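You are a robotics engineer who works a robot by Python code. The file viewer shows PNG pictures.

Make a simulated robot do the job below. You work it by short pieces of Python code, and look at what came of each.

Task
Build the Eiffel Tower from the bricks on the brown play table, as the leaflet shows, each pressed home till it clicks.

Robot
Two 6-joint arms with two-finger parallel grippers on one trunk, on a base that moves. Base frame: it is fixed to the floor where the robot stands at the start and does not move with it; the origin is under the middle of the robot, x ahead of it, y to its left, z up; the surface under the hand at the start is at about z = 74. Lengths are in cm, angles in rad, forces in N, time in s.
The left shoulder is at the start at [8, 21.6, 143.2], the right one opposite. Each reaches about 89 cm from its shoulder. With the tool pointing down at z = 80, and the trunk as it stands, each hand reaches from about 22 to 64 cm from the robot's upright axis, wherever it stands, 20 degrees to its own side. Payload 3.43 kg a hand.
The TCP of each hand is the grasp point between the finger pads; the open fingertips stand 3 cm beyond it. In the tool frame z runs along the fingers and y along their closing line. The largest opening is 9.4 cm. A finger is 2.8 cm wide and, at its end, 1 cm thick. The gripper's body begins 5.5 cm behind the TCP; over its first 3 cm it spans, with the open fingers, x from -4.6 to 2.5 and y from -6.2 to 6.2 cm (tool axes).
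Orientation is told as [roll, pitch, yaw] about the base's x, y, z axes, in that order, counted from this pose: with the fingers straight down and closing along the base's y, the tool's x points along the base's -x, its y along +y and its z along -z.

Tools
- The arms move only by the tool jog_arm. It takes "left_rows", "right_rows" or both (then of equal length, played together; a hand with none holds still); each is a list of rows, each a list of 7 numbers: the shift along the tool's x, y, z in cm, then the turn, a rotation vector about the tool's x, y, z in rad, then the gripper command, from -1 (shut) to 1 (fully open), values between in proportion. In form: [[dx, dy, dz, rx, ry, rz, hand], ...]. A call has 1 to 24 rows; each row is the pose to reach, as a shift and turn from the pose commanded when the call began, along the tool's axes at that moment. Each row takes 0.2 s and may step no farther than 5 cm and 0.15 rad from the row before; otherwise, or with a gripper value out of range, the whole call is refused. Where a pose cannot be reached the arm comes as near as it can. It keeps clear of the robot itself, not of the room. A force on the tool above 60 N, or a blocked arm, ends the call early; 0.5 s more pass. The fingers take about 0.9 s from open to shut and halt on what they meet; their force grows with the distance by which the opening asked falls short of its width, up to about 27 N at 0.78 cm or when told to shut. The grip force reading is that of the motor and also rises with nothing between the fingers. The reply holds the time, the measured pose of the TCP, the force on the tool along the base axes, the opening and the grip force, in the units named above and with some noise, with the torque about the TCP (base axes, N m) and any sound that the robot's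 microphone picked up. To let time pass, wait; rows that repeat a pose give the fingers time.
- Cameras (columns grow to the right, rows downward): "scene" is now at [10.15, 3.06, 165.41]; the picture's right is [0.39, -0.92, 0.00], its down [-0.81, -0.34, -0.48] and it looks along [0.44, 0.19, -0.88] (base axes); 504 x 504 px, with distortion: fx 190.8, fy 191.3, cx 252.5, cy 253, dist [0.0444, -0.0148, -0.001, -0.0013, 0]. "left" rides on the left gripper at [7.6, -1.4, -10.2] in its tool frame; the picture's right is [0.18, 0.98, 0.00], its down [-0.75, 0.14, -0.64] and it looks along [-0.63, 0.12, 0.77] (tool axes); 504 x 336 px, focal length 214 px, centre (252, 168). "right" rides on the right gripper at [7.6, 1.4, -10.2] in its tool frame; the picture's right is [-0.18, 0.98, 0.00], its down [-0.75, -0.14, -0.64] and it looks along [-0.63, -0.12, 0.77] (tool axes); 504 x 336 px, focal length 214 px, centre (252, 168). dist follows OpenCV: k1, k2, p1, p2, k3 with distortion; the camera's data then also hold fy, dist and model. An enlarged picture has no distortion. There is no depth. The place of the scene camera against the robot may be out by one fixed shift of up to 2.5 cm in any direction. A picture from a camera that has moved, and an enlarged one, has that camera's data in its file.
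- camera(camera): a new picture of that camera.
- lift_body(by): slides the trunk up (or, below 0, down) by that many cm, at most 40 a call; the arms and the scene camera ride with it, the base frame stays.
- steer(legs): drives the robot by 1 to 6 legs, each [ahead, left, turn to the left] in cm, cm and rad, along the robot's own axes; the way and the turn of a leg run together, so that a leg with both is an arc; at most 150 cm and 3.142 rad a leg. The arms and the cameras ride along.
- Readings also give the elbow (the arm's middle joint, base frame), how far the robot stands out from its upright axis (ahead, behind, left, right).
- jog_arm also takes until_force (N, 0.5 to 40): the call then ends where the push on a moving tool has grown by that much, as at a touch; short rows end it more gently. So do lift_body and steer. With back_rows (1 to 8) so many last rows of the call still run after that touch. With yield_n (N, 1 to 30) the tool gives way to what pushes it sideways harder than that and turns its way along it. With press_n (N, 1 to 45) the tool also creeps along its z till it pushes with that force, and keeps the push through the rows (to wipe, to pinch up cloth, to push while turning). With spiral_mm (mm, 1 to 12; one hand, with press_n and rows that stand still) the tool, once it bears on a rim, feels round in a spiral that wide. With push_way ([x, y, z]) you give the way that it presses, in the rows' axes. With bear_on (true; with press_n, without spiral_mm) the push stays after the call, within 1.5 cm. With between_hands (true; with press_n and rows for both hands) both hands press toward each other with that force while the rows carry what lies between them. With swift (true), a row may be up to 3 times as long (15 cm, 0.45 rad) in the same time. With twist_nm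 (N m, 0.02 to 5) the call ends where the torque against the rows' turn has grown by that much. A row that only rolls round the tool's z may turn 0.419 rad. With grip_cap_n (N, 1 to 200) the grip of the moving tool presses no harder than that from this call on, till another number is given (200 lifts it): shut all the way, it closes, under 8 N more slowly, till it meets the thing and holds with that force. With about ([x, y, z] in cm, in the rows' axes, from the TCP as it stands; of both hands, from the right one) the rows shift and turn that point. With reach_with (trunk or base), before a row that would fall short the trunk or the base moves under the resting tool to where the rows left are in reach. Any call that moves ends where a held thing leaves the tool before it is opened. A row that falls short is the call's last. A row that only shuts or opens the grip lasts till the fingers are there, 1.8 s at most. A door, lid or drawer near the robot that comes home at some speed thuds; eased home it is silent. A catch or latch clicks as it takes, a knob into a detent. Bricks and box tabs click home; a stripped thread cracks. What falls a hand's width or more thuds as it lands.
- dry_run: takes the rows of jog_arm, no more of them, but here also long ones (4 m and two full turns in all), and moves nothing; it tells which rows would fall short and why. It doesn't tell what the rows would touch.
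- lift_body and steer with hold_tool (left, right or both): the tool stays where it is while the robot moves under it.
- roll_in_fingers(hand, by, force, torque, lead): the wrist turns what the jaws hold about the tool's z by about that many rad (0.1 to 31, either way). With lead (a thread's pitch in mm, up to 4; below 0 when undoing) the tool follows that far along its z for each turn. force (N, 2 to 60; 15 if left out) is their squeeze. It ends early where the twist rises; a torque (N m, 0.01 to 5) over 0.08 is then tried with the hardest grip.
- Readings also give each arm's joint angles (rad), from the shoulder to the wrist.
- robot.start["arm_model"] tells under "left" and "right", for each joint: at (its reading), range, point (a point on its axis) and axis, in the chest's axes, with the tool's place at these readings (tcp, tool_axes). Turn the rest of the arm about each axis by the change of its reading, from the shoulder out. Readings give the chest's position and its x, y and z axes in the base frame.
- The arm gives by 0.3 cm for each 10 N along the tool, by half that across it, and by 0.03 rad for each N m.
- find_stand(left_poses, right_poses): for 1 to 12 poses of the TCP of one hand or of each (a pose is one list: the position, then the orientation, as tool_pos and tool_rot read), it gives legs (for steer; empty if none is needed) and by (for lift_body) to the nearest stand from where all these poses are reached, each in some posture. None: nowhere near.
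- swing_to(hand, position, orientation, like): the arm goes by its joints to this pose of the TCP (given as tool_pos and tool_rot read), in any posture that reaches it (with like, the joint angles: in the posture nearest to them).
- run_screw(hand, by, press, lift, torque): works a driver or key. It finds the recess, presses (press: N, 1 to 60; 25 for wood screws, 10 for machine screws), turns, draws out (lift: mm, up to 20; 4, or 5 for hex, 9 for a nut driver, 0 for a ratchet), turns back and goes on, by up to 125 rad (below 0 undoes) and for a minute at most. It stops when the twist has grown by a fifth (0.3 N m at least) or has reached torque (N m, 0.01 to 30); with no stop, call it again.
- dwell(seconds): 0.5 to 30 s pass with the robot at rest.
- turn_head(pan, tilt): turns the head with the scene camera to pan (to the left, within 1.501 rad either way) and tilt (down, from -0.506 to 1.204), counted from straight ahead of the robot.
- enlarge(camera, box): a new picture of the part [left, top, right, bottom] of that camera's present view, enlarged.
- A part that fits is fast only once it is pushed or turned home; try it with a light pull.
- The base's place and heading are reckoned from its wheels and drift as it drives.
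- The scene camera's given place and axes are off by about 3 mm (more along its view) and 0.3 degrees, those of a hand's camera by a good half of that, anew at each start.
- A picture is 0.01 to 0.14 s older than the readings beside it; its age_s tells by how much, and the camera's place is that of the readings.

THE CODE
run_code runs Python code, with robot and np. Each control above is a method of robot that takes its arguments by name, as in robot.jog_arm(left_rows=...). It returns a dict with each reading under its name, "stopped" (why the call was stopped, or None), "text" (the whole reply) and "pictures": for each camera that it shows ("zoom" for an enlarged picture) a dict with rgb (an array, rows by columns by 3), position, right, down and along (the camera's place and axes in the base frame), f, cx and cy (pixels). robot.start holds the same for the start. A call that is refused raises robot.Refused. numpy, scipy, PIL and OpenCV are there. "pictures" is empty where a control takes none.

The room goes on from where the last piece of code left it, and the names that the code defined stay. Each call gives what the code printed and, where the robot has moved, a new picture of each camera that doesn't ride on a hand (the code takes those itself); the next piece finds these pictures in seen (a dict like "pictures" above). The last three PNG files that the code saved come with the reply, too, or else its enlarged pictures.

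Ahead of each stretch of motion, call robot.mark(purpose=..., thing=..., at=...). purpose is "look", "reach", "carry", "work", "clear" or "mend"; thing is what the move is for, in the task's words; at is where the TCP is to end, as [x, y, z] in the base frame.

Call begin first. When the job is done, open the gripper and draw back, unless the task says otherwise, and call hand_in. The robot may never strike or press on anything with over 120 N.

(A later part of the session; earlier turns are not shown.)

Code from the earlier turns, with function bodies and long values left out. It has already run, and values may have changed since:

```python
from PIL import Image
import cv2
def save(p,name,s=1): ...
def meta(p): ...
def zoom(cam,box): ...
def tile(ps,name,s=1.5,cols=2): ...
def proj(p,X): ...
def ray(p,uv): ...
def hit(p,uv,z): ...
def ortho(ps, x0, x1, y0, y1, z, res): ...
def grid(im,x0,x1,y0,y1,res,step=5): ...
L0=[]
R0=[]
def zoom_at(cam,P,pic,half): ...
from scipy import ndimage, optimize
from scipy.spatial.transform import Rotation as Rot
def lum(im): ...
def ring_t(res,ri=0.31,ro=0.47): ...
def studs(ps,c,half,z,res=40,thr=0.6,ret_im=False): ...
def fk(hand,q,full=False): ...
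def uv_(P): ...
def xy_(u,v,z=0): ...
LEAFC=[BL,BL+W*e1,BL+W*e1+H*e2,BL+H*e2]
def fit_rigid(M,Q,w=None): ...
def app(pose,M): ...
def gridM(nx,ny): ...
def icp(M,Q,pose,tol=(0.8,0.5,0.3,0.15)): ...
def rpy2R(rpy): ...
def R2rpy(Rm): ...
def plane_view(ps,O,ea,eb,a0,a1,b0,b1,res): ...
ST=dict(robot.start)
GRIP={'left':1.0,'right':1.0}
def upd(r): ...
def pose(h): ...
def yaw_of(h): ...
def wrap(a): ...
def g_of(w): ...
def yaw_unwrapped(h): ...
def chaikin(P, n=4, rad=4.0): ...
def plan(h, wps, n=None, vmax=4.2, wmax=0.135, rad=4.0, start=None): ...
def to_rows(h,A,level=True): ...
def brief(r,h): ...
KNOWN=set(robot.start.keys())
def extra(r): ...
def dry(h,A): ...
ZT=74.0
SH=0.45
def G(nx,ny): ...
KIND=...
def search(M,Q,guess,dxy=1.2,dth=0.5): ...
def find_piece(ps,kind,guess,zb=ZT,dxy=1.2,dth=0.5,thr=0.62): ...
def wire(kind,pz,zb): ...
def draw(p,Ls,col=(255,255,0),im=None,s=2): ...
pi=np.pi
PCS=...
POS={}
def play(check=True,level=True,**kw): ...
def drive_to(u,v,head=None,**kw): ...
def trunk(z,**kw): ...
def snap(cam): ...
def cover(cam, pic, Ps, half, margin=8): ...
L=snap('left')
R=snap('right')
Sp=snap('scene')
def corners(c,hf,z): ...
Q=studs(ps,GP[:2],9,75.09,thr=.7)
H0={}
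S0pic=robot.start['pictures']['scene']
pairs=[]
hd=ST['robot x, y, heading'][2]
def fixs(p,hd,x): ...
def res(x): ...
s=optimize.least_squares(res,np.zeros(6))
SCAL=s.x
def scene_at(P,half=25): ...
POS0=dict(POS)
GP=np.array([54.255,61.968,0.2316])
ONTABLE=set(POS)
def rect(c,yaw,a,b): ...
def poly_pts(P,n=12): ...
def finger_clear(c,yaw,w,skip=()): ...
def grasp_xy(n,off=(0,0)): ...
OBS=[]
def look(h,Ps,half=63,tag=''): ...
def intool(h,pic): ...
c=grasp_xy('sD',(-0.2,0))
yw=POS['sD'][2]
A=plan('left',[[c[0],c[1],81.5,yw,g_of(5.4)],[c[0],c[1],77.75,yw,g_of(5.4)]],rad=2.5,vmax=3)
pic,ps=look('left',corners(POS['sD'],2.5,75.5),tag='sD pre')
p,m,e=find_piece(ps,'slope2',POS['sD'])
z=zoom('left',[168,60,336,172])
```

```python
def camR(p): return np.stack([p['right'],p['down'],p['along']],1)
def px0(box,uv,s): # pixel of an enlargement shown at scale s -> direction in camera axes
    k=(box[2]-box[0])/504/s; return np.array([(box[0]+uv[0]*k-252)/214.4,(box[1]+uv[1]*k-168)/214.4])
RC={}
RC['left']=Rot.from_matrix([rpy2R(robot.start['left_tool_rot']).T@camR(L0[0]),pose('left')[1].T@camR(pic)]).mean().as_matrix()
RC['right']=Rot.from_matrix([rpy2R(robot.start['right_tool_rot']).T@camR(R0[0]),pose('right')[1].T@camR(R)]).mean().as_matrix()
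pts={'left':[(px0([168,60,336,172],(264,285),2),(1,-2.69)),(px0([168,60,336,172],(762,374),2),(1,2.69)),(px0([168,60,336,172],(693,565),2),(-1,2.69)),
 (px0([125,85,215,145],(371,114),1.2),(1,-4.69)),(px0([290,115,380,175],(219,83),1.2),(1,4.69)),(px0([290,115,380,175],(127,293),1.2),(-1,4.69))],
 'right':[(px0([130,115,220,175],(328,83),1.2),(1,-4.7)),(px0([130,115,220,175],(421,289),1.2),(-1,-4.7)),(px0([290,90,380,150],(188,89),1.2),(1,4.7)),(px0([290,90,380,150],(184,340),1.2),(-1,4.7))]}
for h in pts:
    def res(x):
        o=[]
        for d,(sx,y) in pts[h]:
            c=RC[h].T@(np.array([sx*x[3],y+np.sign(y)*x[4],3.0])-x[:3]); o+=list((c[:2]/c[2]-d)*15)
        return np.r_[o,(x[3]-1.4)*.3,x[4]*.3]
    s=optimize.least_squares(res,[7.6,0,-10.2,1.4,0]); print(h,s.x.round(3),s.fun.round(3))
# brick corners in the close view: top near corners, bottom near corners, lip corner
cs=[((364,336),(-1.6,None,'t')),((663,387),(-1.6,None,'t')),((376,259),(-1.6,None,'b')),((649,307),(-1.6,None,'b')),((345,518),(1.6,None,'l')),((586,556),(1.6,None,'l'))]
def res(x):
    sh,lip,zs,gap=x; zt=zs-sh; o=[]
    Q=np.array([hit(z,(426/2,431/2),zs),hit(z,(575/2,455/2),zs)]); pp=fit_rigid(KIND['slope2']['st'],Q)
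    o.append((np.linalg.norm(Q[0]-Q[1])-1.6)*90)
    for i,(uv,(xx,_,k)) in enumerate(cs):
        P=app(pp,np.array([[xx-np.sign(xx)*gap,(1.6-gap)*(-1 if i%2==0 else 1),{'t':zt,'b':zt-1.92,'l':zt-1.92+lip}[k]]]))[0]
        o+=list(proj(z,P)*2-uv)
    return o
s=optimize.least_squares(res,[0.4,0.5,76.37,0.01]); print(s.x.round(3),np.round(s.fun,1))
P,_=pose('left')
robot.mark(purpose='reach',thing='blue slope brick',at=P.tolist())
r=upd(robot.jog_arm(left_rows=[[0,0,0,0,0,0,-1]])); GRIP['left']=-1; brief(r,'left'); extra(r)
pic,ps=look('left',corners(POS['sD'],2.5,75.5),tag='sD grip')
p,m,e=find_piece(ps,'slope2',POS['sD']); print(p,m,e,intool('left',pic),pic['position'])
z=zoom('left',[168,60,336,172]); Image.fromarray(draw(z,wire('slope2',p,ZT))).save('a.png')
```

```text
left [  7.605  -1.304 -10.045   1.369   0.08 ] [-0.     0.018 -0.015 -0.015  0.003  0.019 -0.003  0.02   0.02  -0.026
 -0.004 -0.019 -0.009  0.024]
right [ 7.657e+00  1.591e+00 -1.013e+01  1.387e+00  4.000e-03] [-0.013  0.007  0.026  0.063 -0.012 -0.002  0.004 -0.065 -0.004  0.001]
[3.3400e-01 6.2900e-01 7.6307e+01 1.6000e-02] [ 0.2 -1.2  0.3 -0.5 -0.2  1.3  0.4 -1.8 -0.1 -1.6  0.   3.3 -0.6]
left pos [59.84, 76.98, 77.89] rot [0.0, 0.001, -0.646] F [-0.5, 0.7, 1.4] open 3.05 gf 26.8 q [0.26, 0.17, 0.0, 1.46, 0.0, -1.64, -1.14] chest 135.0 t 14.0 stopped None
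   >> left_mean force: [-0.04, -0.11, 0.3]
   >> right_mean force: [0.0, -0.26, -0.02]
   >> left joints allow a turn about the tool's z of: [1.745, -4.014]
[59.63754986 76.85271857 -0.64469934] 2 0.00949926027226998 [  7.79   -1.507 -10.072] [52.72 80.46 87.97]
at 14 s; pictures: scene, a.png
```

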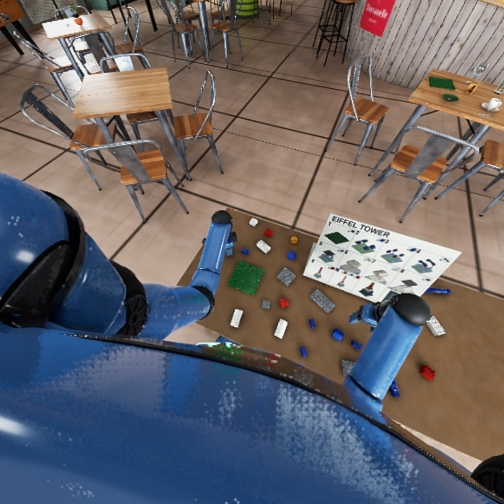

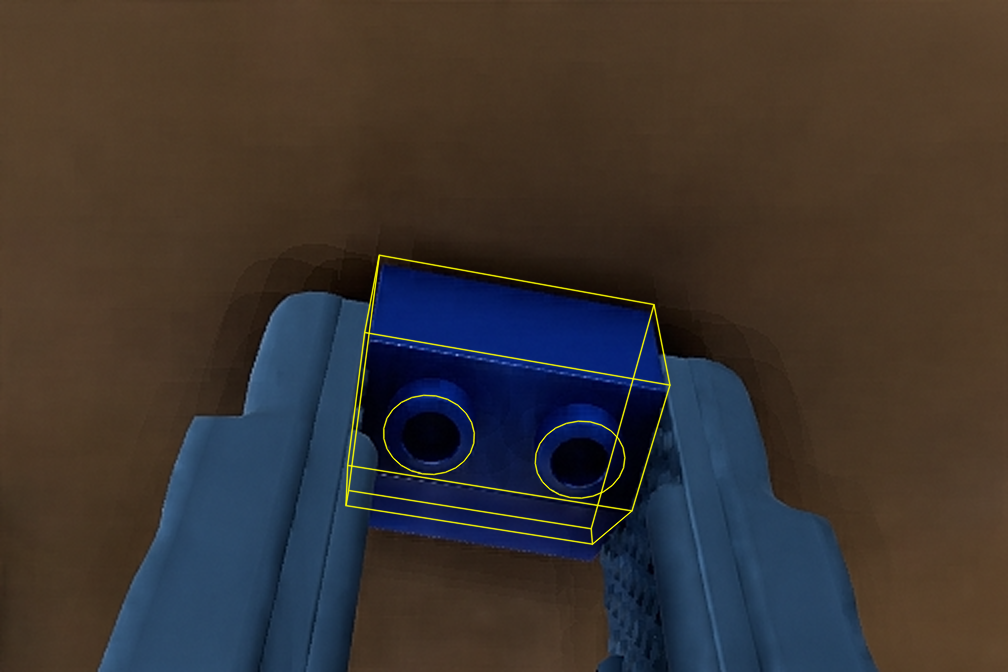

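```python
SH=0.34; ZT=73.87
MOUNT={'left':np.array([7.605,-1.304,-10.045]),'right':np.array([7.657,1.591,-10.13])}
GIVEN={'left':[[7.6,-1.48,-10.288],[7.577,-1.537,-10.196],[7.751,-1.327,-10.292],[7.79,-1.507,-10.072]],'right':[[7.817,1.335,-10.268],[7.77,1.56,-10.233]]}
_wire=wire
def wire(kind,pz,zb):
    K=KIND[kind]; a,b=K['n'][0]*.8-.01,K['n'][1]*.8-.01; h=K['h']; L=[]
    if K.get('round'):
        t=np.linspace(0,2*np.pi,49)
        for z in (0,h): L.append(np.c_[1.59*np.cos(t),1.59*np.sin(t),0*t+z])
    else:
        prof=[(-a,0),(a,0),(a,0.64),(0,h),(-a,h),(-a,0)] if K.get('slope') else [(-a,0),(a,0),(a,h),(-a,h),(-a,0)]
        for s in (-b,b): L.append(np.array([[x,s,z] for x,z in prof]))
        for x,z in prof[:-1]: L.append(np.array([[x,-b,z],[x,b,z]]))
    t=np.linspace(0,2*np.pi,25)
    for s in K['st']: L.append(np.c_[s[0]+.48*np.cos(t),s[1]+.48*np.sin(t),0*t+h+SH])
    return [app(np.array(pz),l)+[0,0,zb] for l in L]
class View:
    def __init__(s,h,tag=''):
        s.h=h; raw=snap(h); P,Rm=pose(h); GIVEN[h].append(Rm.T@(raw['position']-P))
        Rt=Rot.from_matrix([Rm,camR(raw)@RC[h].T]).mean().as_matrix()
        s.P=(P+raw['position']-Rt@np.mean(GIVEN[h],0))/2; s.R=Rt; s.rpy=R2rpy(Rt)
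        s.pic=s.fix(raw); s.ps=[]; s.tag=tag; s.q=list(ST[h+'_joint angles']); s.open=ST[h+'_opening']
    def fix(s,p):
        q=dict(p); q['position']=s.P+s.R@MOUNT[s.h]; C=s.R@RC[s.h]; q['right'],q['down'],q['along']=C[:,0],C[:,1],C[:,2]; return q
    def cover(s,Ps,half=63): 
        o=[s.fix(p) for p in cover(s.h,s.pic,Ps,half,margin=4)]; s.ps+=o; return o
    def zoom(s,box): return s.fix(zoom(s.h,box))
def fit4(pic,M3,Q3,x0,zsig=1.0):
    # M3 model points (x,y,z above the model's foot), Q3 seen points; solve x,y,yaw,zfoot
    uv=proj(pic,Q3); dep=((Q3-pic['position'])@pic['along'])/pic['f']
    def res(x): return np.r_[((proj(pic,app(x[:3],M3)+[0,0,x[3]])-uv)*dep[:,None]).ravel()/0.007,(x[3]-x0[3])/zsig]
    s=optimize.least_squares(res,x0,loss='soft_l1',f_scale=2.0)
    e=np.linalg.norm(s.fun[:-1].reshape(-1,2),axis=1)*0.007
    return s.x,e
def fit_piece(v,kind,guess,zb,zsig=0.15,dxy=0.9,dth=0.2,thr=0.62,ps=None):
    K=KIND[kind]; guess=np.array(guess,float); M3=np.c_[K['st'],np.full(len(K['st']),K['h']+SH)]
    if ps is None:
        C=app(guess,np.concatenate([M3+[a,b,0] for a in (-1,1) for b in (-1,1)]))+[0,0,zb]; ps=v.cover(C,63)
    x=np.r_[guess,zb]; half=np.linalg.norm(K['st'],axis=1).max()+dxy+1
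    for it in range(2):
        Q=studs(ps,x[:2],half,x[3]+K['h']+SH,thr=thr,res=50)
        g=search(K['st'],Q,x[:3],dxy,dth) if it==0 else x[:3]
        D=np.linalg.norm(app(g,K['st'])[:,None]-Q[None,:,:2],axis=2); m=D.min(1)<0.2; j=D.argmin(1)
        if m.sum()<2: raise RuntimeError('too few studs %d'%m.sum())
        x,e=fit4(v.pic,M3[m],Q[j[m],:3],np.r_[g,zb],zsig)
    return x,int(m.sum()),float(np.sqrt((e**2).mean()))
BUILT=[('base',0,0,0,0)]
MP=np.r_[GP[:2],GP[2]-pi/2,ZT]
def open_studs():
    out=[]
    for k,X,Y,zb,yw in BUILT:
        for s in app(np.array([X,Y,yw]),KIND[k]['st']):
            top=zb+KIND[k]['h']; cov=False
            for k2,X2,Y2,zb2,yw2 in BUILT:
                l=app(np.array([0,0,-yw2]),(s-[X2,Y2])[None])[0]
                if abs(zb2-top)<0.05 and abs(l[0])<KIND[k2]['n'][0]*.8 and abs(l[1])<KIND[k2]['n'][1]*.8: cov=True
            if not cov: out.append([s[0],s[1],top+SH])
    return np.array(out)
def fit_model(v,guess=None,thr=0.7,minz=-1,half=84):
    x=np.array(MP if guess is None else guess,float); M=open_studs(); M=M[M[:,2]>minz]
    W=app(x[:3],M)+[0,0,x[3]]; uv=proj(v.pic,W); ok=(uv[:,0]>0)&(uv[:,0]<504)&(uv[:,1]>0)&(uv[:,1]<215)&((W-v.pic['position'])@v.pic['along']>3); M=M[ok]
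    ps=v.cover(np.concatenate([W[ok]+[a,b,0] for a in (-.8,.8) for b in (-.8,.8)]),half); z0=x[3]
    for it,tol in enumerate((0.6,0.2)):
        Ms=[];Qs=[]
        for lv in np.unique(M[:,2].round(2)):
            Ml=M[np.abs(M[:,2]-lv)<0.02]; Q=studs(ps,x[:2],np.linalg.norm(Ml[:,:2],axis=1).max()+1.3,x[3]+lv,thr=thr)
            if len(Q)==0: continue
            D=np.linalg.norm(app(x[:3],Ml)[:,None,:2]-Q[None,:,:2],axis=2); m=D.min(1)<tol
            Ms+=list(Ml[m]); Qs+=list(Q[D.argmin(1)[m],:3])
        Ms=np.array(Ms);Qs=np.array(Qs)
        if it==0:
            d=(Qs-app(x[:3],Ms))[:,:2]; cnt=(np.linalg.norm(d[:,None]-d[None],axis=2)<0.15).sum(1); m=np.linalg.norm(d-d[cnt.argmax()],axis=1)<0.22; Ms,Qs=Ms[m],Qs[m]
        x,e=fit4(v.pic,Ms,Qs,np.r_[x[:3],z0],0.3); m=e<0.05
        x,e=fit4(v.pic,Ms[m],Qs[m],np.r_[x[:3],z0],0.3)
    v.model=(Ms[m],Qs[m])
    return x,int(m.sum()),float(np.sqrt((e**2).mean()))
HOLD={}
def set_hold(h,name,v,x):
    HOLD[h]=dict(name=name,kind=PCS[name][0],p=v.R.T@(np.array([x[0],x[1],x[3]])-v.P),dyaw=wrap(x[2]-v.rpy[2]))
    print('hold',h,name,HOLD[h]['p'].round(3),round(HOLD[h]['dyaw'],3))
def held_guess(h,P,Rm):
    H=HOLD[h]; c=P+Rm@H['p']; return np.array([c[0],c[1],R2rpy(Rm)[2]+H['dyaw']]),c[2]
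def slot_world(slot,mp=None):
    mp=MP if mp is None else mp; k,X,Y,zb,yw=slot; c=app(mp[:3],np.array([[X,Y]],float))[0]; return np.array([c[0],c[1],mp[2]+yw,mp[3]+zb])
def tcp_for(h,slot,up,near_yaw,sym=2*np.pi):
    w=slot_world(slot); H=HOLD[h]; yw=w[2]-H['dyaw']; yw=yw+np.round((near_yaw-yw)/sym)*sym
    return np.r_[np.array([w[0],w[1],w[3]+up])-rpy2R([0,0,yw])@H['p'],yw]
v=View('left'); x,m,e=fit_piece(v,'slope2',POS['sD'],ZT); print(x,m,e,v.P)
set_hold('left','sD',v,x); ONTABLE.discard('sD')
slot=('slope2',4.8,3.2,0.64,0.0)
T=tcp_for('left',slot,1.5,-1.3); P,_=pose('left'); print(T)
A=plan('left',[[P[0],P[1],81.6,yaw_unwrapped('left'),-1],[T[0],T[1],81.8,T[3],-1],[*T,-1]],rad=2.5,vmax=3.5)
robot.mark(purpose='carry',thing='blue slope brick',at=T[:3].tolist())
r=play(left=A)
def align(h,slot,sym=2*np.pi,name='a.png',show=True,minz=-1,zsig=0.08):
    global MP
    v=View(h); g,zb=held_guess(h,v.P,v.R); kind=HOLD[h]['kind']
    x,m,e=fit_piece(v,kind,g,zb,zsig=zsig,dxy=0.5,dth=0.1); hp=v.R.T@(np.array([x[0],x[1],x[3]])-v.P)
    mp,mm,me=fit_model(v,minz=minz); w=slot_world(slot,mp)
    d=w-x; d[2]=(d[2]+sym/2)%sym-sym/2
    print('held',hp.round(3),round(wrap(x[2]-v.rpy[2]),3),m,round(e,3),'| model',mp.round(3),mm,round(me,3),'| tilt',v.rpy[:2].round(3)); print('to go dx,dy,dyaw,dz',d.round(3))
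    MP=mp; v.x=x; v.d=d; v.w=w
    if show:
        c=proj(v.pic,[x[0],x[1],x[3]]); hf=105; cx=np.clip(c[0],hf,504-hf); cy=np.clip(c[1],hf/1.5,336-hf/1.5)
        z=v.zoom([cx-hf,cy-hf/1.5,cx+hf,cy+hf/1.5]); im=draw(z,wire(kind,x[:3],x[3]),s=1.6)
        t=np.linspace(0,2*np.pi,25); Mw=app(mp[:3],v.model[0])+[0,0,mp[3]]
        im=draw(z,[q+np.c_[.48*np.cos(t),.48*np.sin(t),0*t] for q in Mw],(255,0,255),im,s=1.6); Image.fromarray(im).save(name)
    return v
v=align('left',slot)
```

```text
[59.90858024 76.8954794  -0.64473746 73.89976823] 2 0.00047542837924104055 [59.80021132 76.99011247 77.83935476]
hold left sD [-0.142 -0.008  3.94 ] -0.0
[58.44684679 58.17043267 79.94965841 -1.33918247]
left pos [58.56, 58.04, 79.64] rot [-0.002, -0.002, -1.335] F [-0.5, 0.4, -0.4] open 3.05 gf 27.0 q [-0.21, -0.0, 0.0, 1.74, 0.0, -1.74, -1.36] chest 135.1 t 16.3 stopped None
   >> left joints allow a turn about the tool's z of: [1.571, -4.363]
held [-0.219  0.006  4.056] -0.001 2 0.006 | model [54.298 61.893 -1.341 73.89 ] 34 0.007 | tilt [-0.002 -0.002]
to go dx,dy,dyaw,dz [-0.079  0.141 -0.005 -1.118]
at 16 s; pictures: scene, a.png
```

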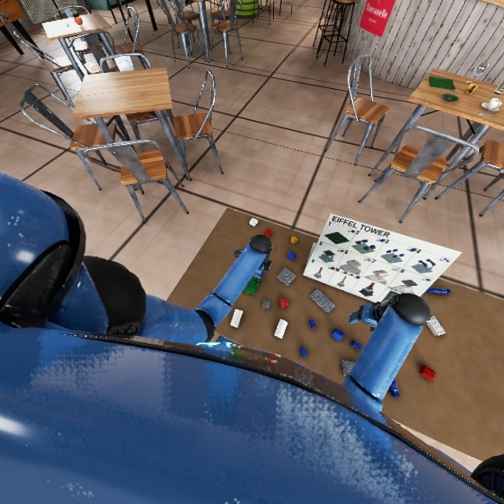

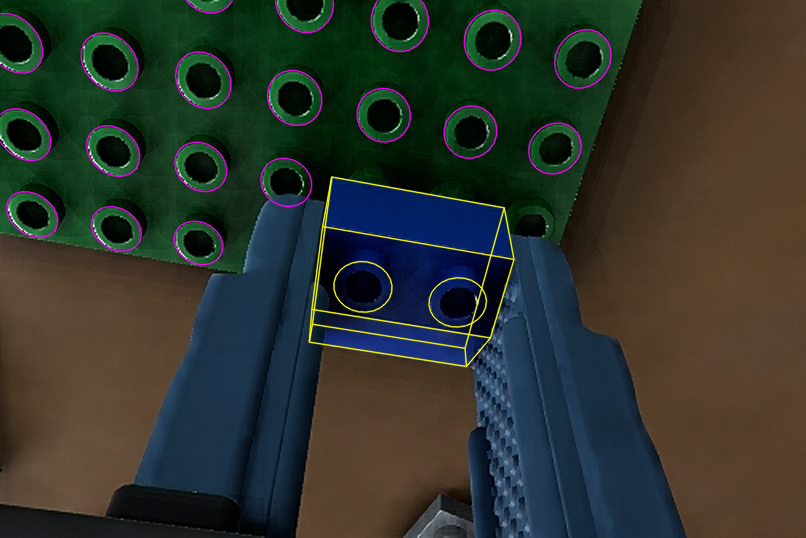

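```python
def nudge(h,v,dz,n=3,**kw):
    # shift the held brick by the measured error while going down by dz
    d=v.d; c=np.array([v.x[0],v.x[1],v.x[3]]); Rt=rpy2R([0,0,v.rpy[2]+d[2]]) if np.abs(v.rpy[:2]).max()>0.005 else Rot.from_euler('z',d[2]).as_matrix()@v.R
    dR=Rt@v.R.T; Pn=c+np.array([d[0],d[1],dz])+dR@(v.P-c); sh=v.R.T@(Pn-v.P); rv=Rot.from_matrix(v.R.T@Rt).as_rotvec(); rows=[]
    for i in range(1,n+1):
        f=min(1,i/max(1,n-1)); rows.append([float(a) for a in [sh[0]*f,sh[1]*f,sh[2]*i/n,*(rv*f),GRIP[h]]])
    r=upd(robot.jog_arm(**{h+'_rows':rows},**kw)); brief(r,h); extra2(r); return r
def extra2(r):
    for l in r['text'].split('\n'):
        k=l.split(':')[0]
        if k not in KNOWN and 'joints allow' not in l: print('   >>',l)
extra=extra2
v=align('left',slot,show=False,zsig=0.03)
r=nudge('left',v,v.d[3]+0.5)
v=align('left',slot,zsig=0.03)
```

```text
held [-0.163 -0.004  3.964] 0.002 2 0.012 | model [54.301 61.894 -1.341 73.881] 34 0.007 | tilt [-0.002 -0.002]
to go dx,dy,dyaw,dz [-0.057  0.088 -0.008 -1.209]
left pos [58.55, 58.2, 79.16] rot [-0.003, -0.002, -1.344] F [-0.3, 0.2, -0.4] open 3.05 gf 26.5 q [-0.2, -0.0, 0.0, 1.72, 0.0, -1.72, -1.38] chest 135.1 t 17.1 stopped None
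held [-0.164 -0.004  3.965] 0.001 2 0.012 | model [54.233 61.919 -1.341 73.887] 33 0.005 | tilt [-0.002 -0.003]
to go dx,dy,dyaw,dz [-0.139 -0.026  0.003 -0.674]
at 17 s; pictures: scene, a.png
```

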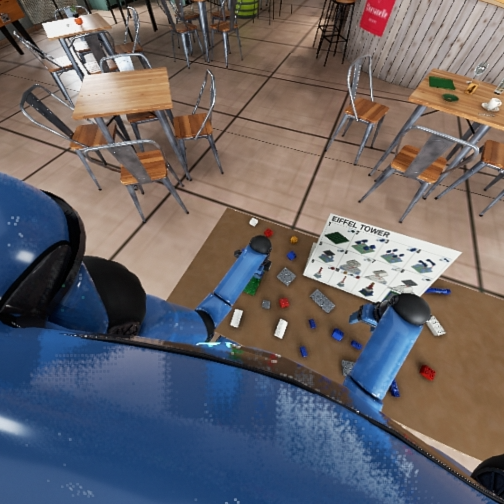

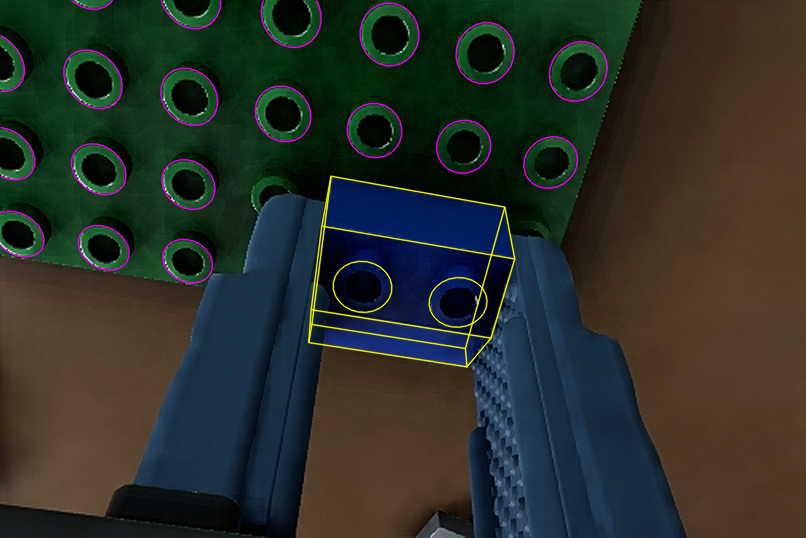

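```python
r=nudge('left',v,v.d[3]+0.42,n=2)
v=align('left',slot,zsig=0.03,show=False)
if np.hypot(*v.d[:2])<0.08:
    robot.mark(purpose='work',thing='blue slope brick',at=(v.P+[0,0,v.d[3]]).tolist())
    r=upd(robot.jog_arm(left_rows=[[0,0,0,0,0,0,-1]]*6,press_n=20)); print(r['text'])
    v=align('left',slot,zsig=0.1)
```

```text
left pos [58.37, 58.26, 78.88] rot [-0.004, -0.002, -1.344] F [-0.8, 0.3, 1.4] open 3.05 gf 26.9 q [-0.2, -0.01, 0.0, 1.72, 0.0, -1.71, -1.38] chest 135.1 t 17.9 stopped None
held [-0.161  0.     3.965] 0.001 2 0.012 | model [54.258 61.934 -1.34  73.948] 34 0.006 | tilt [-0.003 -0.003]
to go dx,dy,dyaw,dz [ 0.081 -0.075  0.003 -0.401]
at 18 s; pictures: scene, 264_zoom.png, 265_zoom.png, 266_zoom.png
```

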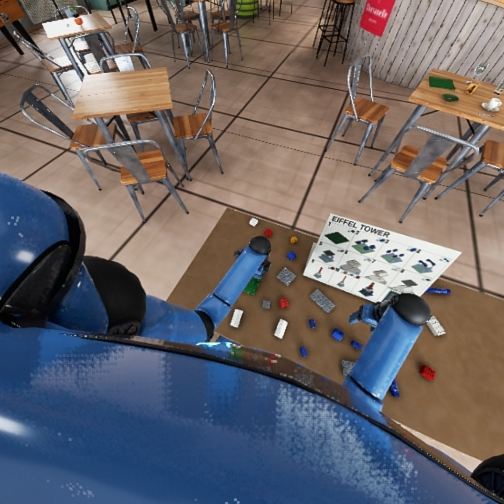

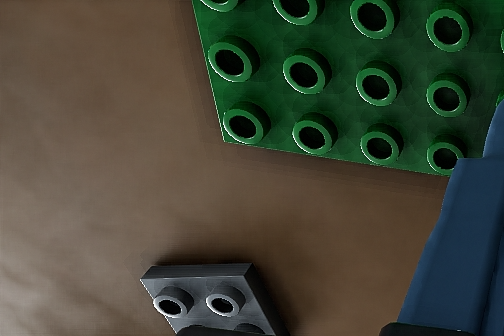

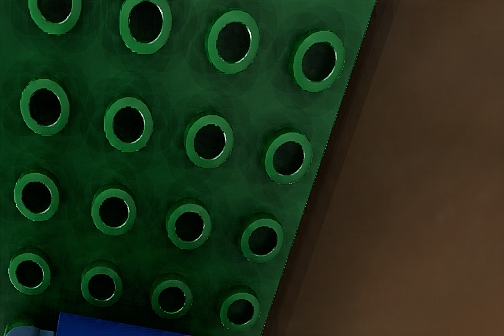

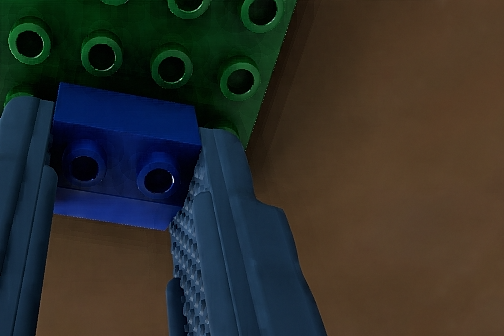

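```python
robot.mark(purpose='work',thing='blue slope brick',at=(v.P+[0,0,v.d[3]]).tolist())
r=upd(robot.jog_arm(left_rows=[[0,0,0,0,0,0,-1]]*3,press_n=20,spiral_mm=2)); print(r['text'])
v=align('left',slot,zsig=0.1)
```

```text
clock: 34.8
left_tool_pos: [58.32, 58.48, 78.94]
left_tool_rot: [-0.006, -0.007, -1.347]
left_force: [-1.7, 0.5, 7.6]
left_mean force: [-0.16, -0.06, 7.93]
left_torque: [-0.06, 0.0, -0.04]
left_opening: 3.05
left_gripper_force: 26.7
left_joint angles: [-0.192, -0.003, 0.0, 1.71, 0.007, -1.709, -1.389]
left_elbow: [26.43, 57.3, 98.78]
right_tool_pos: [61.4, 16.38, 87.36]
right_tool_rot: [-0.001, -0.002, 0.235]
right_force: [-0.6, -0.8, 0.9]
right_mean force: [0.03, 0.02, 0.06]
right_torque: [-0.01, 0.03, 0.02]
right_opening: 6.05
right_gripper_force: 0.0
right_joint angles: [0.192, -0.164, 0.0, 2.142, 0.0, -1.976, -0.194]
right_elbow: [30.57, 15.13, 98.7]
left joints allow a turn about the tool's z of: [1.571, -4.363]
the left tool went since the first touch: [0.07, 0.26, -0.01]
trunk travel left (down, up): [-68.2, 15.8]
robot x, y, heading: [20.3, 34.38, 0.231]
stands out: [47.6, 34.2, 37.5, 35.6]
chest position: [20.07, 34.26, 134.96]
chest axes: [[0.9728, 0.2318, 0.0008], [-0.2318, 0.9728, 0.0003], [-0.0007, -0.0004, 1.0]]
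head pan, tilt: [0.405, 1.066]
held [-0.214  0.011  4.068] -0.004 2 0.004 | model [54.2   62.173 -1.352 73.913] 35 0.008 | tilt [-0.005 -0.007]
to go dx,dy,dyaw,dz [-0.029 -0.102 -0.001 -0.279]
at 35 s; pictures: scene, a.png
```

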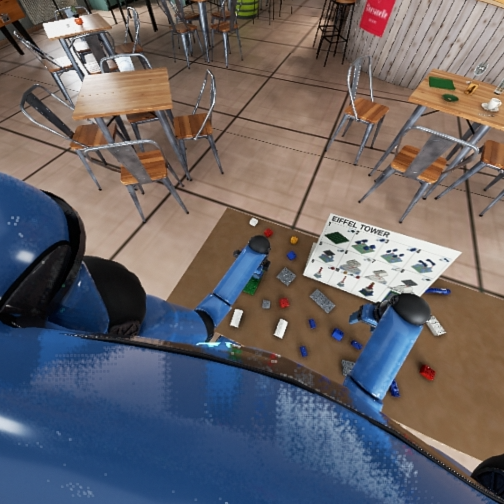

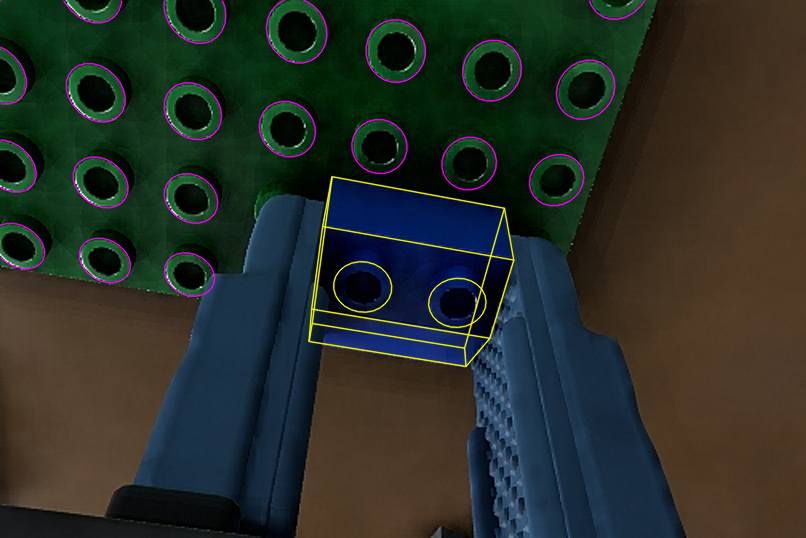

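```python
r=upd(robot.jog_arm(left_rows=[[0,0,0,0,0,0,-1]]*5,press_n=22)); brief(r,'left'); extra(r); print(r['left_torque'])
v=align('left',slot,zsig=0.03)
```

```text
left pos [58.33, 58.47, 78.94] rot [-0.004, -0.005, -1.35] F [-4.6, 1.9, 21.4] open 3.05 gf 27.5 q [-0.19, -0.0, 0.0, 1.7, 0.01, -1.71, -1.39] chest 135.0 t 36.0 stopped None
   >> left_mean force: [-3.77, 1.85, 19.8]
   >> right_mean force: [0.2, -0.14, 0.07]
[-0.1, 0.16, -0.02]
held [-0.154 -0.004  3.966] 0.0 2 0.013 | model [54.216 62.171 -1.353 73.918] 35 0.007 | tilt [-0.003 -0.005]
to go dx,dy,dyaw,dz [-0.005 -0.157 -0.004 -0.376]
at 36 s; pictures: scene, a.png
```

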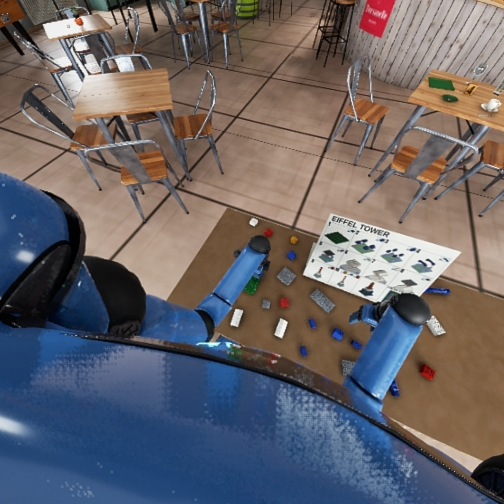

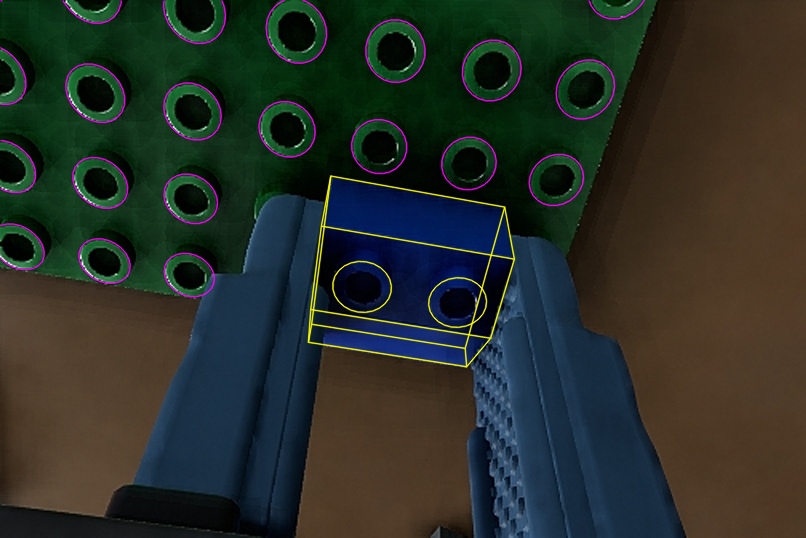

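```python
HOLD['left']['p']=np.array([-0.18,0,4.0])
robot.mark(purpose='mend',thing='blue slope brick',at=(v.P+[0,0,0.2]).tolist())
r=upd(robot.jog_arm(left_rows=[[0,0,-0.4,0,0,0,-1],[0,0,-0.8,0,0,0,-1]])); brief(r,'left'); extra(r)
v=align('left',slot,zsig=0.015,show=False)
for i in range(3):
    r=upd(robot.dwell(seconds=0.5)); brief(r,'left'); print(r['left_joint angles'],r['chest position'],r['robot x, y, heading']); v=align('left',slot,zsig=0.015,show=(i==2))
```

```text
left pos [58.44, 58.38, 78.82] rot [-0.004, -0.005, -1.348] F [0.4, 0.7, 3.1] open 3.05 gf 27.0 q [-0.19, -0.0, 0.0, 1.71, 0.0, -1.71, -1.39] chest 135.0 t 36.9 stopped None
held [-0.176 -0.     4.005] -0.002 2 0.009 | model [54.328 62.04  -1.351 73.831] 35 0.007 | tilt [-0.003 -0.006]
to go dx,dy,dyaw,dz [-0.012 -0.138 -0.002 -0.347]
left pos [58.45, 58.38, 78.82] rot [-0.004, -0.005, -1.348] F [-0.2, 0.6, 2.4] open 3.05 gf 27.4 q [-0.19, -0.0, 0.0, 1.71, 0.01, -1.71, -1.39] chest 135.0 t 37.4 stopped None
[-0.192, -0.003, 0.0, 1.71, 0.007, -1.709, -1.389] [20.23, 34.43, 135.04] [20.3, 34.37, 0.231]
held [-1.760e-01  1.000e-03  4.005e+00] -0.002 2 0.009 | model [54.336 62.038 -1.351 73.831] 35 0.008 | tilt [-0.003 -0.006]
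to go dx,dy,dyaw,dz [-0.014 -0.138 -0.002 -0.347]
left pos [58.45, 58.38, 78.82] rot [-0.004, -0.005, -1.348] F [-0.6, -0.4, 3.4] open 3.05 gf 26.5 q [-0.19, -0.0, 0.0, 1.71, 0.01, -1.71, -1.39] chest 135.0 t 37.9 stopped None
[-0.192, -0.003, 0.0, 1.709, 0.007, -1.709, -1.389] [20.23, 34.43, 135.04] [20.3, 34.37, 0.231]
held [-1.760e-01  2.000e-03  4.005e+00] -0.002 2 0.01 | model [54.334 62.037 -1.351 73.831] 35 0.008 | tilt [-0.003 -0.006]
to go dx,dy,dyaw,dz [-0.015 -0.139 -0.002 -0.347]
left pos [58.45, 58.38, 78.82] rot [-0.004, -0.005, -1.348] F [-1.2, 0.2, 2.6] open 3.05 gf 27.3 q [-0.19, -0.0, 0.0, 1.71, 0.01, -1.71, -1.39] chest 135.0 t 38.4 stopped None
[-0.192, -0.003, 0.0, 1.709, 0.007, -1.709, -1.389] [20.23, 34.43, 135.04] [20.3, 34.37, 0.231]
held [-1.760e-01  1.000e-03  4.005e+00] -0.002 2 0.009 | model [54.332 62.037 -1.351 73.831] 35 0.008 | tilt [-0.003 -0.006]
to go dx,dy,dyaw,dz [-0.015 -0.138 -0.002 -0.347]
at 38 s; pictures: scene, a.png
```

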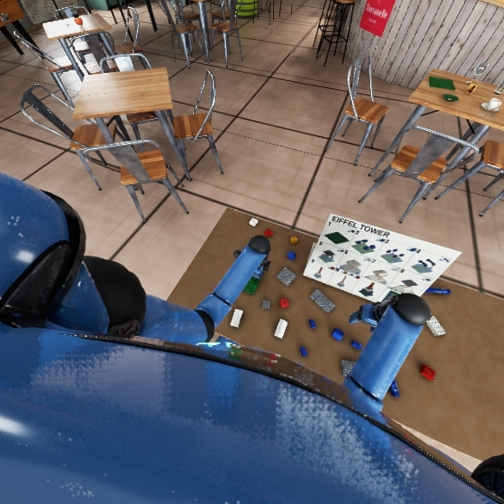

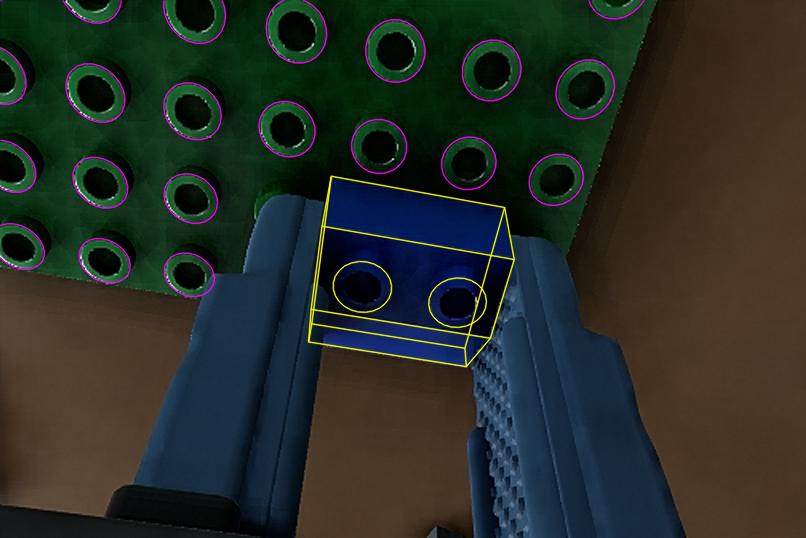

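```python
def fkw(h):
    p,Rm=fk(h,ST[h+'_joint angles']); x,y,hd=ST['robot x, y, heading']; return Rot.from_euler('z',hd).apply(p)
f0=fkw('left'); d0=v.d.copy()
sh=v.R.T@np.array([v.d[0],v.d[1],0.3])
r=upd(robot.jog_arm(left_rows=[[0,0,-0.3,0,0,0,-1],[float(sh[0]),float(sh[1]),float(sh[2]),0,0,0,-1]])); brief(r,'left'); extra(r)
v=align('left',slot,zsig=0.015,show=False); print('fk moved',(fkw('left')-f0).round(3),'seen moved',(d0-v.d).round(3))
r=upd(robot.dwell(seconds=0.5)); v=align('left',slot,zsig=0.015); print('fk moved',(fkw('left')-f0).round(3),'seen moved',(d0-v.d).round(3))
```

```text
left pos [58.34, 58.28, 79.0] rot [-0.006, -0.004, -1.348] F [0.3, -0.9, 0.6] open 3.05 gf 27.1 q [-0.2, -0.0, 0.0, 1.72, 0.0, -1.72, -1.38] chest 135.0 t 39.0 stopped None
held [-0.182  0.009  4.005] 0.002 2 0.01 | model [54.306 62.081 -1.352 73.922] 34 0.008 | tilt [-0.005 -0.004]
to go dx,dy,dyaw,dz [ 0.046 -0.014 -0.007 -0.446]
fk moved [-0.113 -0.141  0.153] seen moved [-0.061 -0.124  0.005  0.099]
held [-0.179  0.008  4.005] 0.001 2 0.01 | model [54.309 62.114 -1.352 73.905] 33 0.006 | tilt [-0.005 -0.005]
to go dx,dy,dyaw,dz [ 0.042  0.008 -0.006 -0.461]
fk moved [-0.072 -0.139  0.152] seen moved [-0.057 -0.146  0.004  0.114]
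at 40 s; pictures: scene, a.png
```

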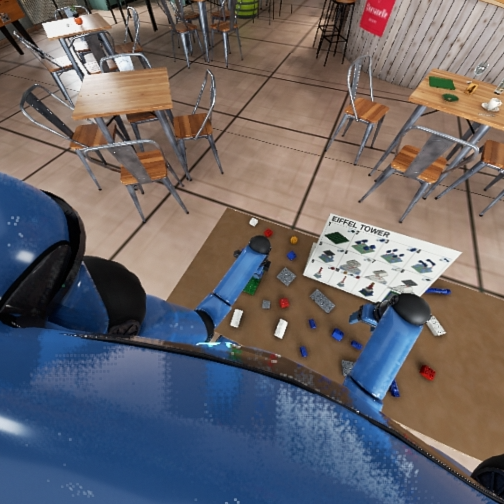

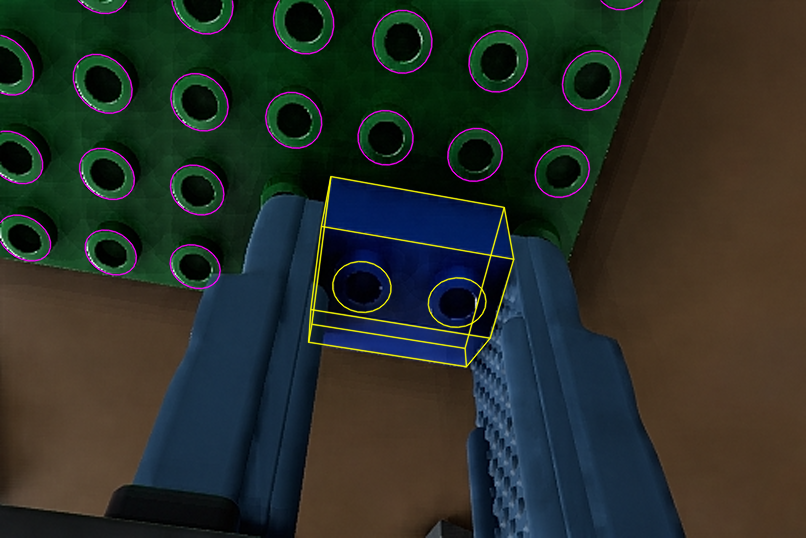

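```python
robot.mark(purpose='work',thing='blue slope brick',at=(v.P+[0,0,v.d[3]]).tolist())
r=upd(robot.jog_arm(left_rows=[[0,0,0,0,0,0,-1]]*6,press_n=20)); brief(r,'left'); extra(r); print(r['left_torque'])
v=align('left',slot,zsig=0.015)
```

```text
left pos [58.41, 58.33, 78.49] rot [-0.004, -0.004, -1.348] F [-4.4, 0.0, 19.9] open 3.05 gf 27.0 q [-0.2, -0.0, 0.0, 1.69, 0.0, -1.7, -1.38] chest 135.0 t 40.9 stopped None
   >> left_mean force: [-2.66, 0.61, 13.7]
   >> right_mean force: [0.13, 0.11, 0.01]
   >> heard: click
[0.02, 0.11, 0.0]
held [-1.870e-01  3.000e-03  4.005e+00] 0.001 2 0.01 | model [54.233 62.063 -1.35  73.861] 33 0.005 | tilt [-0.003 -0.003]
to go dx,dy,dyaw,dz [-0.024  0.033 -0.004  0.076]
at 41 s; pictures: scene, a.png
```

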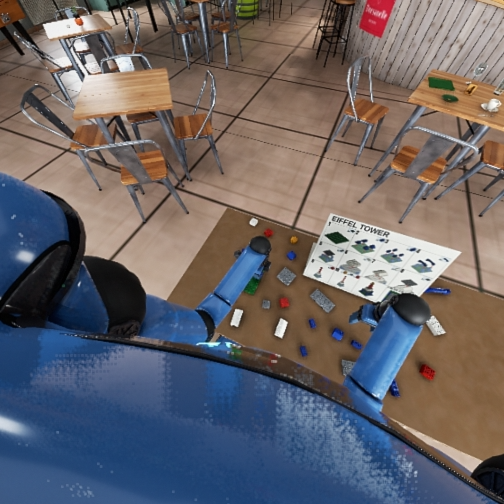

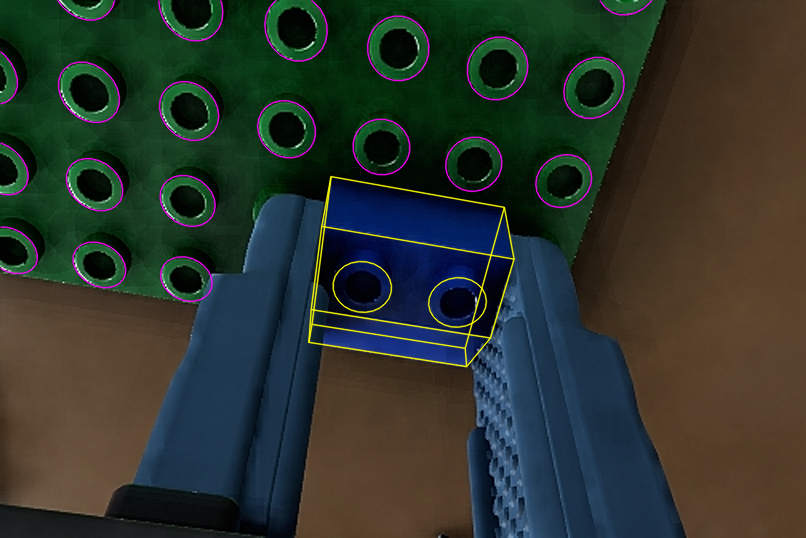

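```python
BUILT.append(slot)
def release(h,w_open,up=4.0,unload=0.7):
    g=g_of(w_open); P,_=pose(h)
    robot.mark(purpose='clear',thing=THING,at=(P+[0,0,up]).round(2).tolist())
    rows=[[0,0,-unload*0.55,0,0,0,GRIP[h]],[0,0,-unload,0,0,0,GRIP[h]],[0,0,-unload,0,0,0,g]]+[[0,0,-unload-up*f,0,0,0,g] for f in ((0.2,0.6,1.0) if up>0 else ())]
    r=upd(robot.jog_arm(**{h+'_rows':rows})); GRIP[h]=g; HOLD.pop(h,None); brief(r,h); extra(r); return r
THING='blue slope brick'
r=release('left',4.6,up=3.0)
v=View('left'); mp,mm,me=fit_model(v); print(mp,mm,me); MP=mp
z=v.zoom([126,20,378,188]); im=draw(z,sum([wire(b[0],slot_world(b)[:3],slot_world(b)[3]) for b in BUILT[1:]],[]),s=1.5); Image.fromarray(im).save('a.png')
def box_lines(P,Rm,x0,x1,y0,y1,z0,z1):
    c=lambda x,y,z:P+Rm@np.array([x,y,z]); L=[np.array([c(x0,y0,z),c(x1,y0,z),c(x1,y1,z),c(x0,y1,z),c(x0,y0,z)]) for z in (z0,z1)]
    return L+[np.array([c(x,y,z0),c(x,y,z1)]) for x in (x0,x1) for y in (y0,y1)]
ims=[]
for h in ('right','left'):
    P,Rm=pose(h); z=scene_at(P+[0,0,8],40); ims.append(draw(z,box_lines(P,Rm,-4.6,2.5,-6.2,6.2,-8.5,-5.5),s=1.4))
tile(ims,'b.png',1)
```

```text
left pos [58.37, 58.41, 81.35] rot [-0.002, -0.004, -1.348] F [0.5, -0.6, 0.1] open 4.55 gf 0.1 q [-0.2, -0.0, 0.0, 1.79, 0.0, -1.78, -1.38] chest 135.0 t 42.8 stopped None
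[54.31098868 62.12704285 -1.35158997 73.95224948] 38 0.007761749702245205
at 43 s; pictures: scene, a.png, b.png
```

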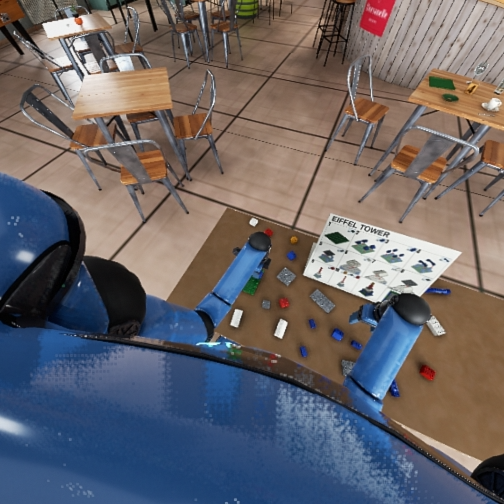

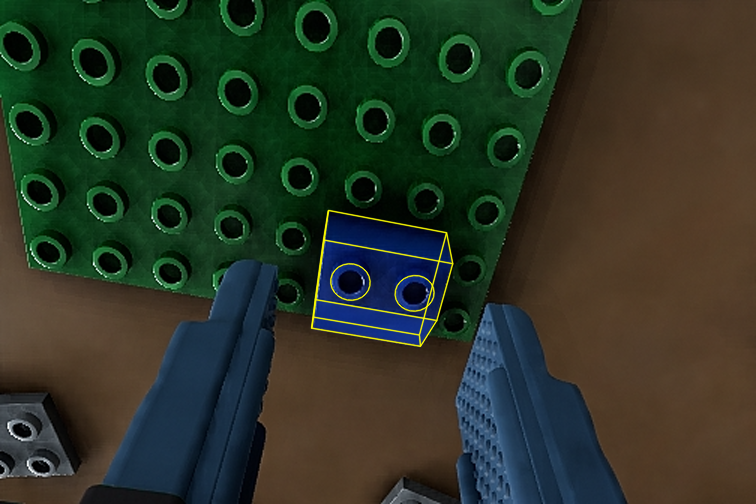

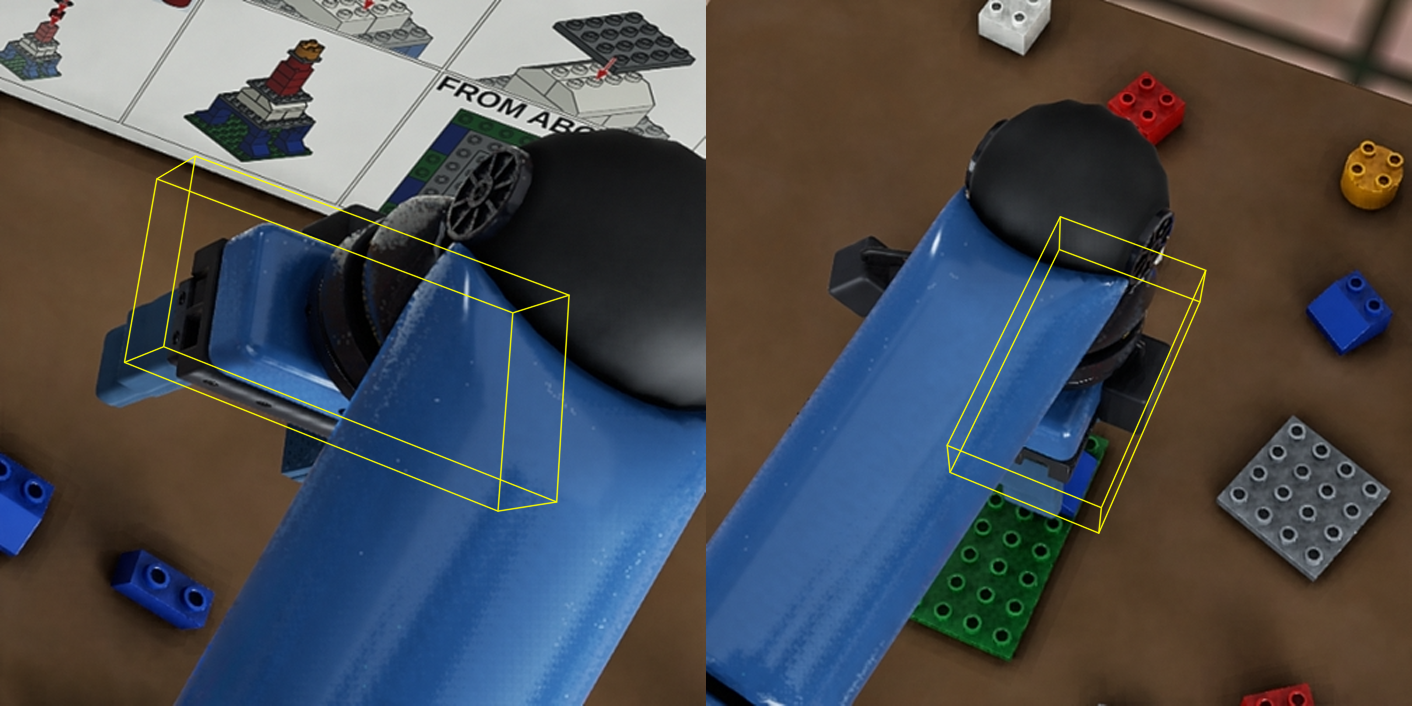

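```python
def sample(ps,P):
    best=None
    c=P.reshape(-1,3).mean(0)
    for p in ps:
        h,w=p['rgb'].shape[:2]; uv=proj(p,P.reshape(-1,3)); m=min(uv[:,0].min(),uv[:,1].min(),w-uv[:,0].max(),h-uv[:,1].max())
        sc=min(m,1)*1000+p['f']*(m>=1)
        if best is None or sc>best[0]: best=(sc,p,m)
    p=best[1]
    if best[2]<0: return None
    uv=(proj(p,P)-0.5).astype(np.float32); return cv2.remap(p['rgb'].astype(np.float32),uv[...,0],uv[...,1],cv2.INTER_CUBIC)
def ring(ps,c):
    c=np.array(c[:3],float); t=np.linspace(0,2*np.pi,72,endpoint=False); rr=np.arange(0.16,0.46,0.004); e=np.c_[np.cos(t),np.sin(t),0*t]
    for it in range(2):
        I=sample(ps,c+rr[None,:,None]*e[:,None,:])
        if I is None: return None
        ch=I[:,(rr>0.35)&(rr<0.43)].mean((0,1)).argmax(); g=I[...,ch]
        hi=np.median(g[:,(rr>0.36)&(rr<0.44)],1); lo=np.median(g[:,(rr>0.17)&(rr<0.25)],1)
        f=np.clip((g-lo[:,None])/np.maximum(hi-lo,1)[:,None],0,1); m=(rr>0.24)&(rr<0.37)
        re=rr[m][-1]+0.002-f[:,m].sum(1)*0.004
        gl=(I.min(2)[:,m].max(1)-np.median(I.min(2)[:,(rr>0.36)&(rr<0.44)],1)); w=((hi-lo)>0.5*np.median(hi-lo))&(gl<max(25,np.percentile(gl,60)))
        if w.sum()<20: return None
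        A_=np.c_[e[:,:2],np.ones(72)]; wt=w.astype(float)
        for k in range(6):
            x=np.linalg.lstsq(A_*wt[:,None],re*wt,rcond=None)[0]; rs=re-A_@x; wt=w/np.sqrt(1+(rs/0.006)**2)
        c[:2]+=x[:2]
    return np.r_[c,x[2],np.median(np.abs(rs[w]))]
W=app(MP[:3],open_studs())+[0,0,MP[3]]; Ws=W[-2:]
ps=v.cover(np.concatenate([Ws+[a,b,0] for a in (-.6,.6) for b in (-.6,.6)]),42)
o=np.array([ring(ps,w) for w in Ws]); print(o.round(4),np.linalg.norm(o[0,:2]-o[1,:2]),(o[:,:2]-Ws[:,:2]).round(4))
Q=studs(ps,Ws[:,:2].mean(0),2.5,Ws[0,2],res=50,thr=.7); print(Q.round(3),np.linalg.norm(Q[0,:2]-Q[1,:2]))
oo=[ring(v.ps,w) for w in app(MP[:3],v.model[0])+[0,0,MP[3]]]; ok=[i for i,a in enumerate(oo) if a is not None]; oo=np.array([oo[i] for i in ok])
x,e=fit4(v.pic,v.model[0][ok],oo[:,:3],MP,0.3); print(x,len(ok),np.sqrt((e**2).mean()),np.median(e),oo[:,3].mean(),oo[:,3].std())
z=scene_at(xy_(87,26,85),45); im=draw(z,[np.array([xy_(77.7,25.7,74.3),xy_(93.2,25.7,100.7)]),np.array([xy_(77.7,25.7,73.9),xy_(100,25.7,73.9)])],s=1.5); Image.fromarray(im).save('a.png')
print([uv_(c).round(1) for c in LEAFC])
```

```text
[[5.75165e+01 5.87516e+01 7.68522e+01 2.96500e-01 1.90000e-03]
 [5.90766e+01 5.91049e+01 7.68522e+01 2.93900e-01 3.60000e-03]] 1.5996190427268813 [[-0.0069  0.0069]
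 [-0.0085  0.0123]]
[[59.079 59.1   76.852  0.891]
 [57.518 58.748 76.852  0.902]] 1.5995251111708075
[54.31405642 62.12709983 -1.35103033 73.95786646] 38 0.007917419891623782 0.00592552956405124 0.3005019330582714 0.002236643796658692
[array([78.9, 24.5, 74.4]), array([ 79. , -18.1,  74.4]), array([ 94.4, -18.1, 100.8]), array([ 94.3,  24.6, 100.8])]
at 43 s; pictures: a.png
```

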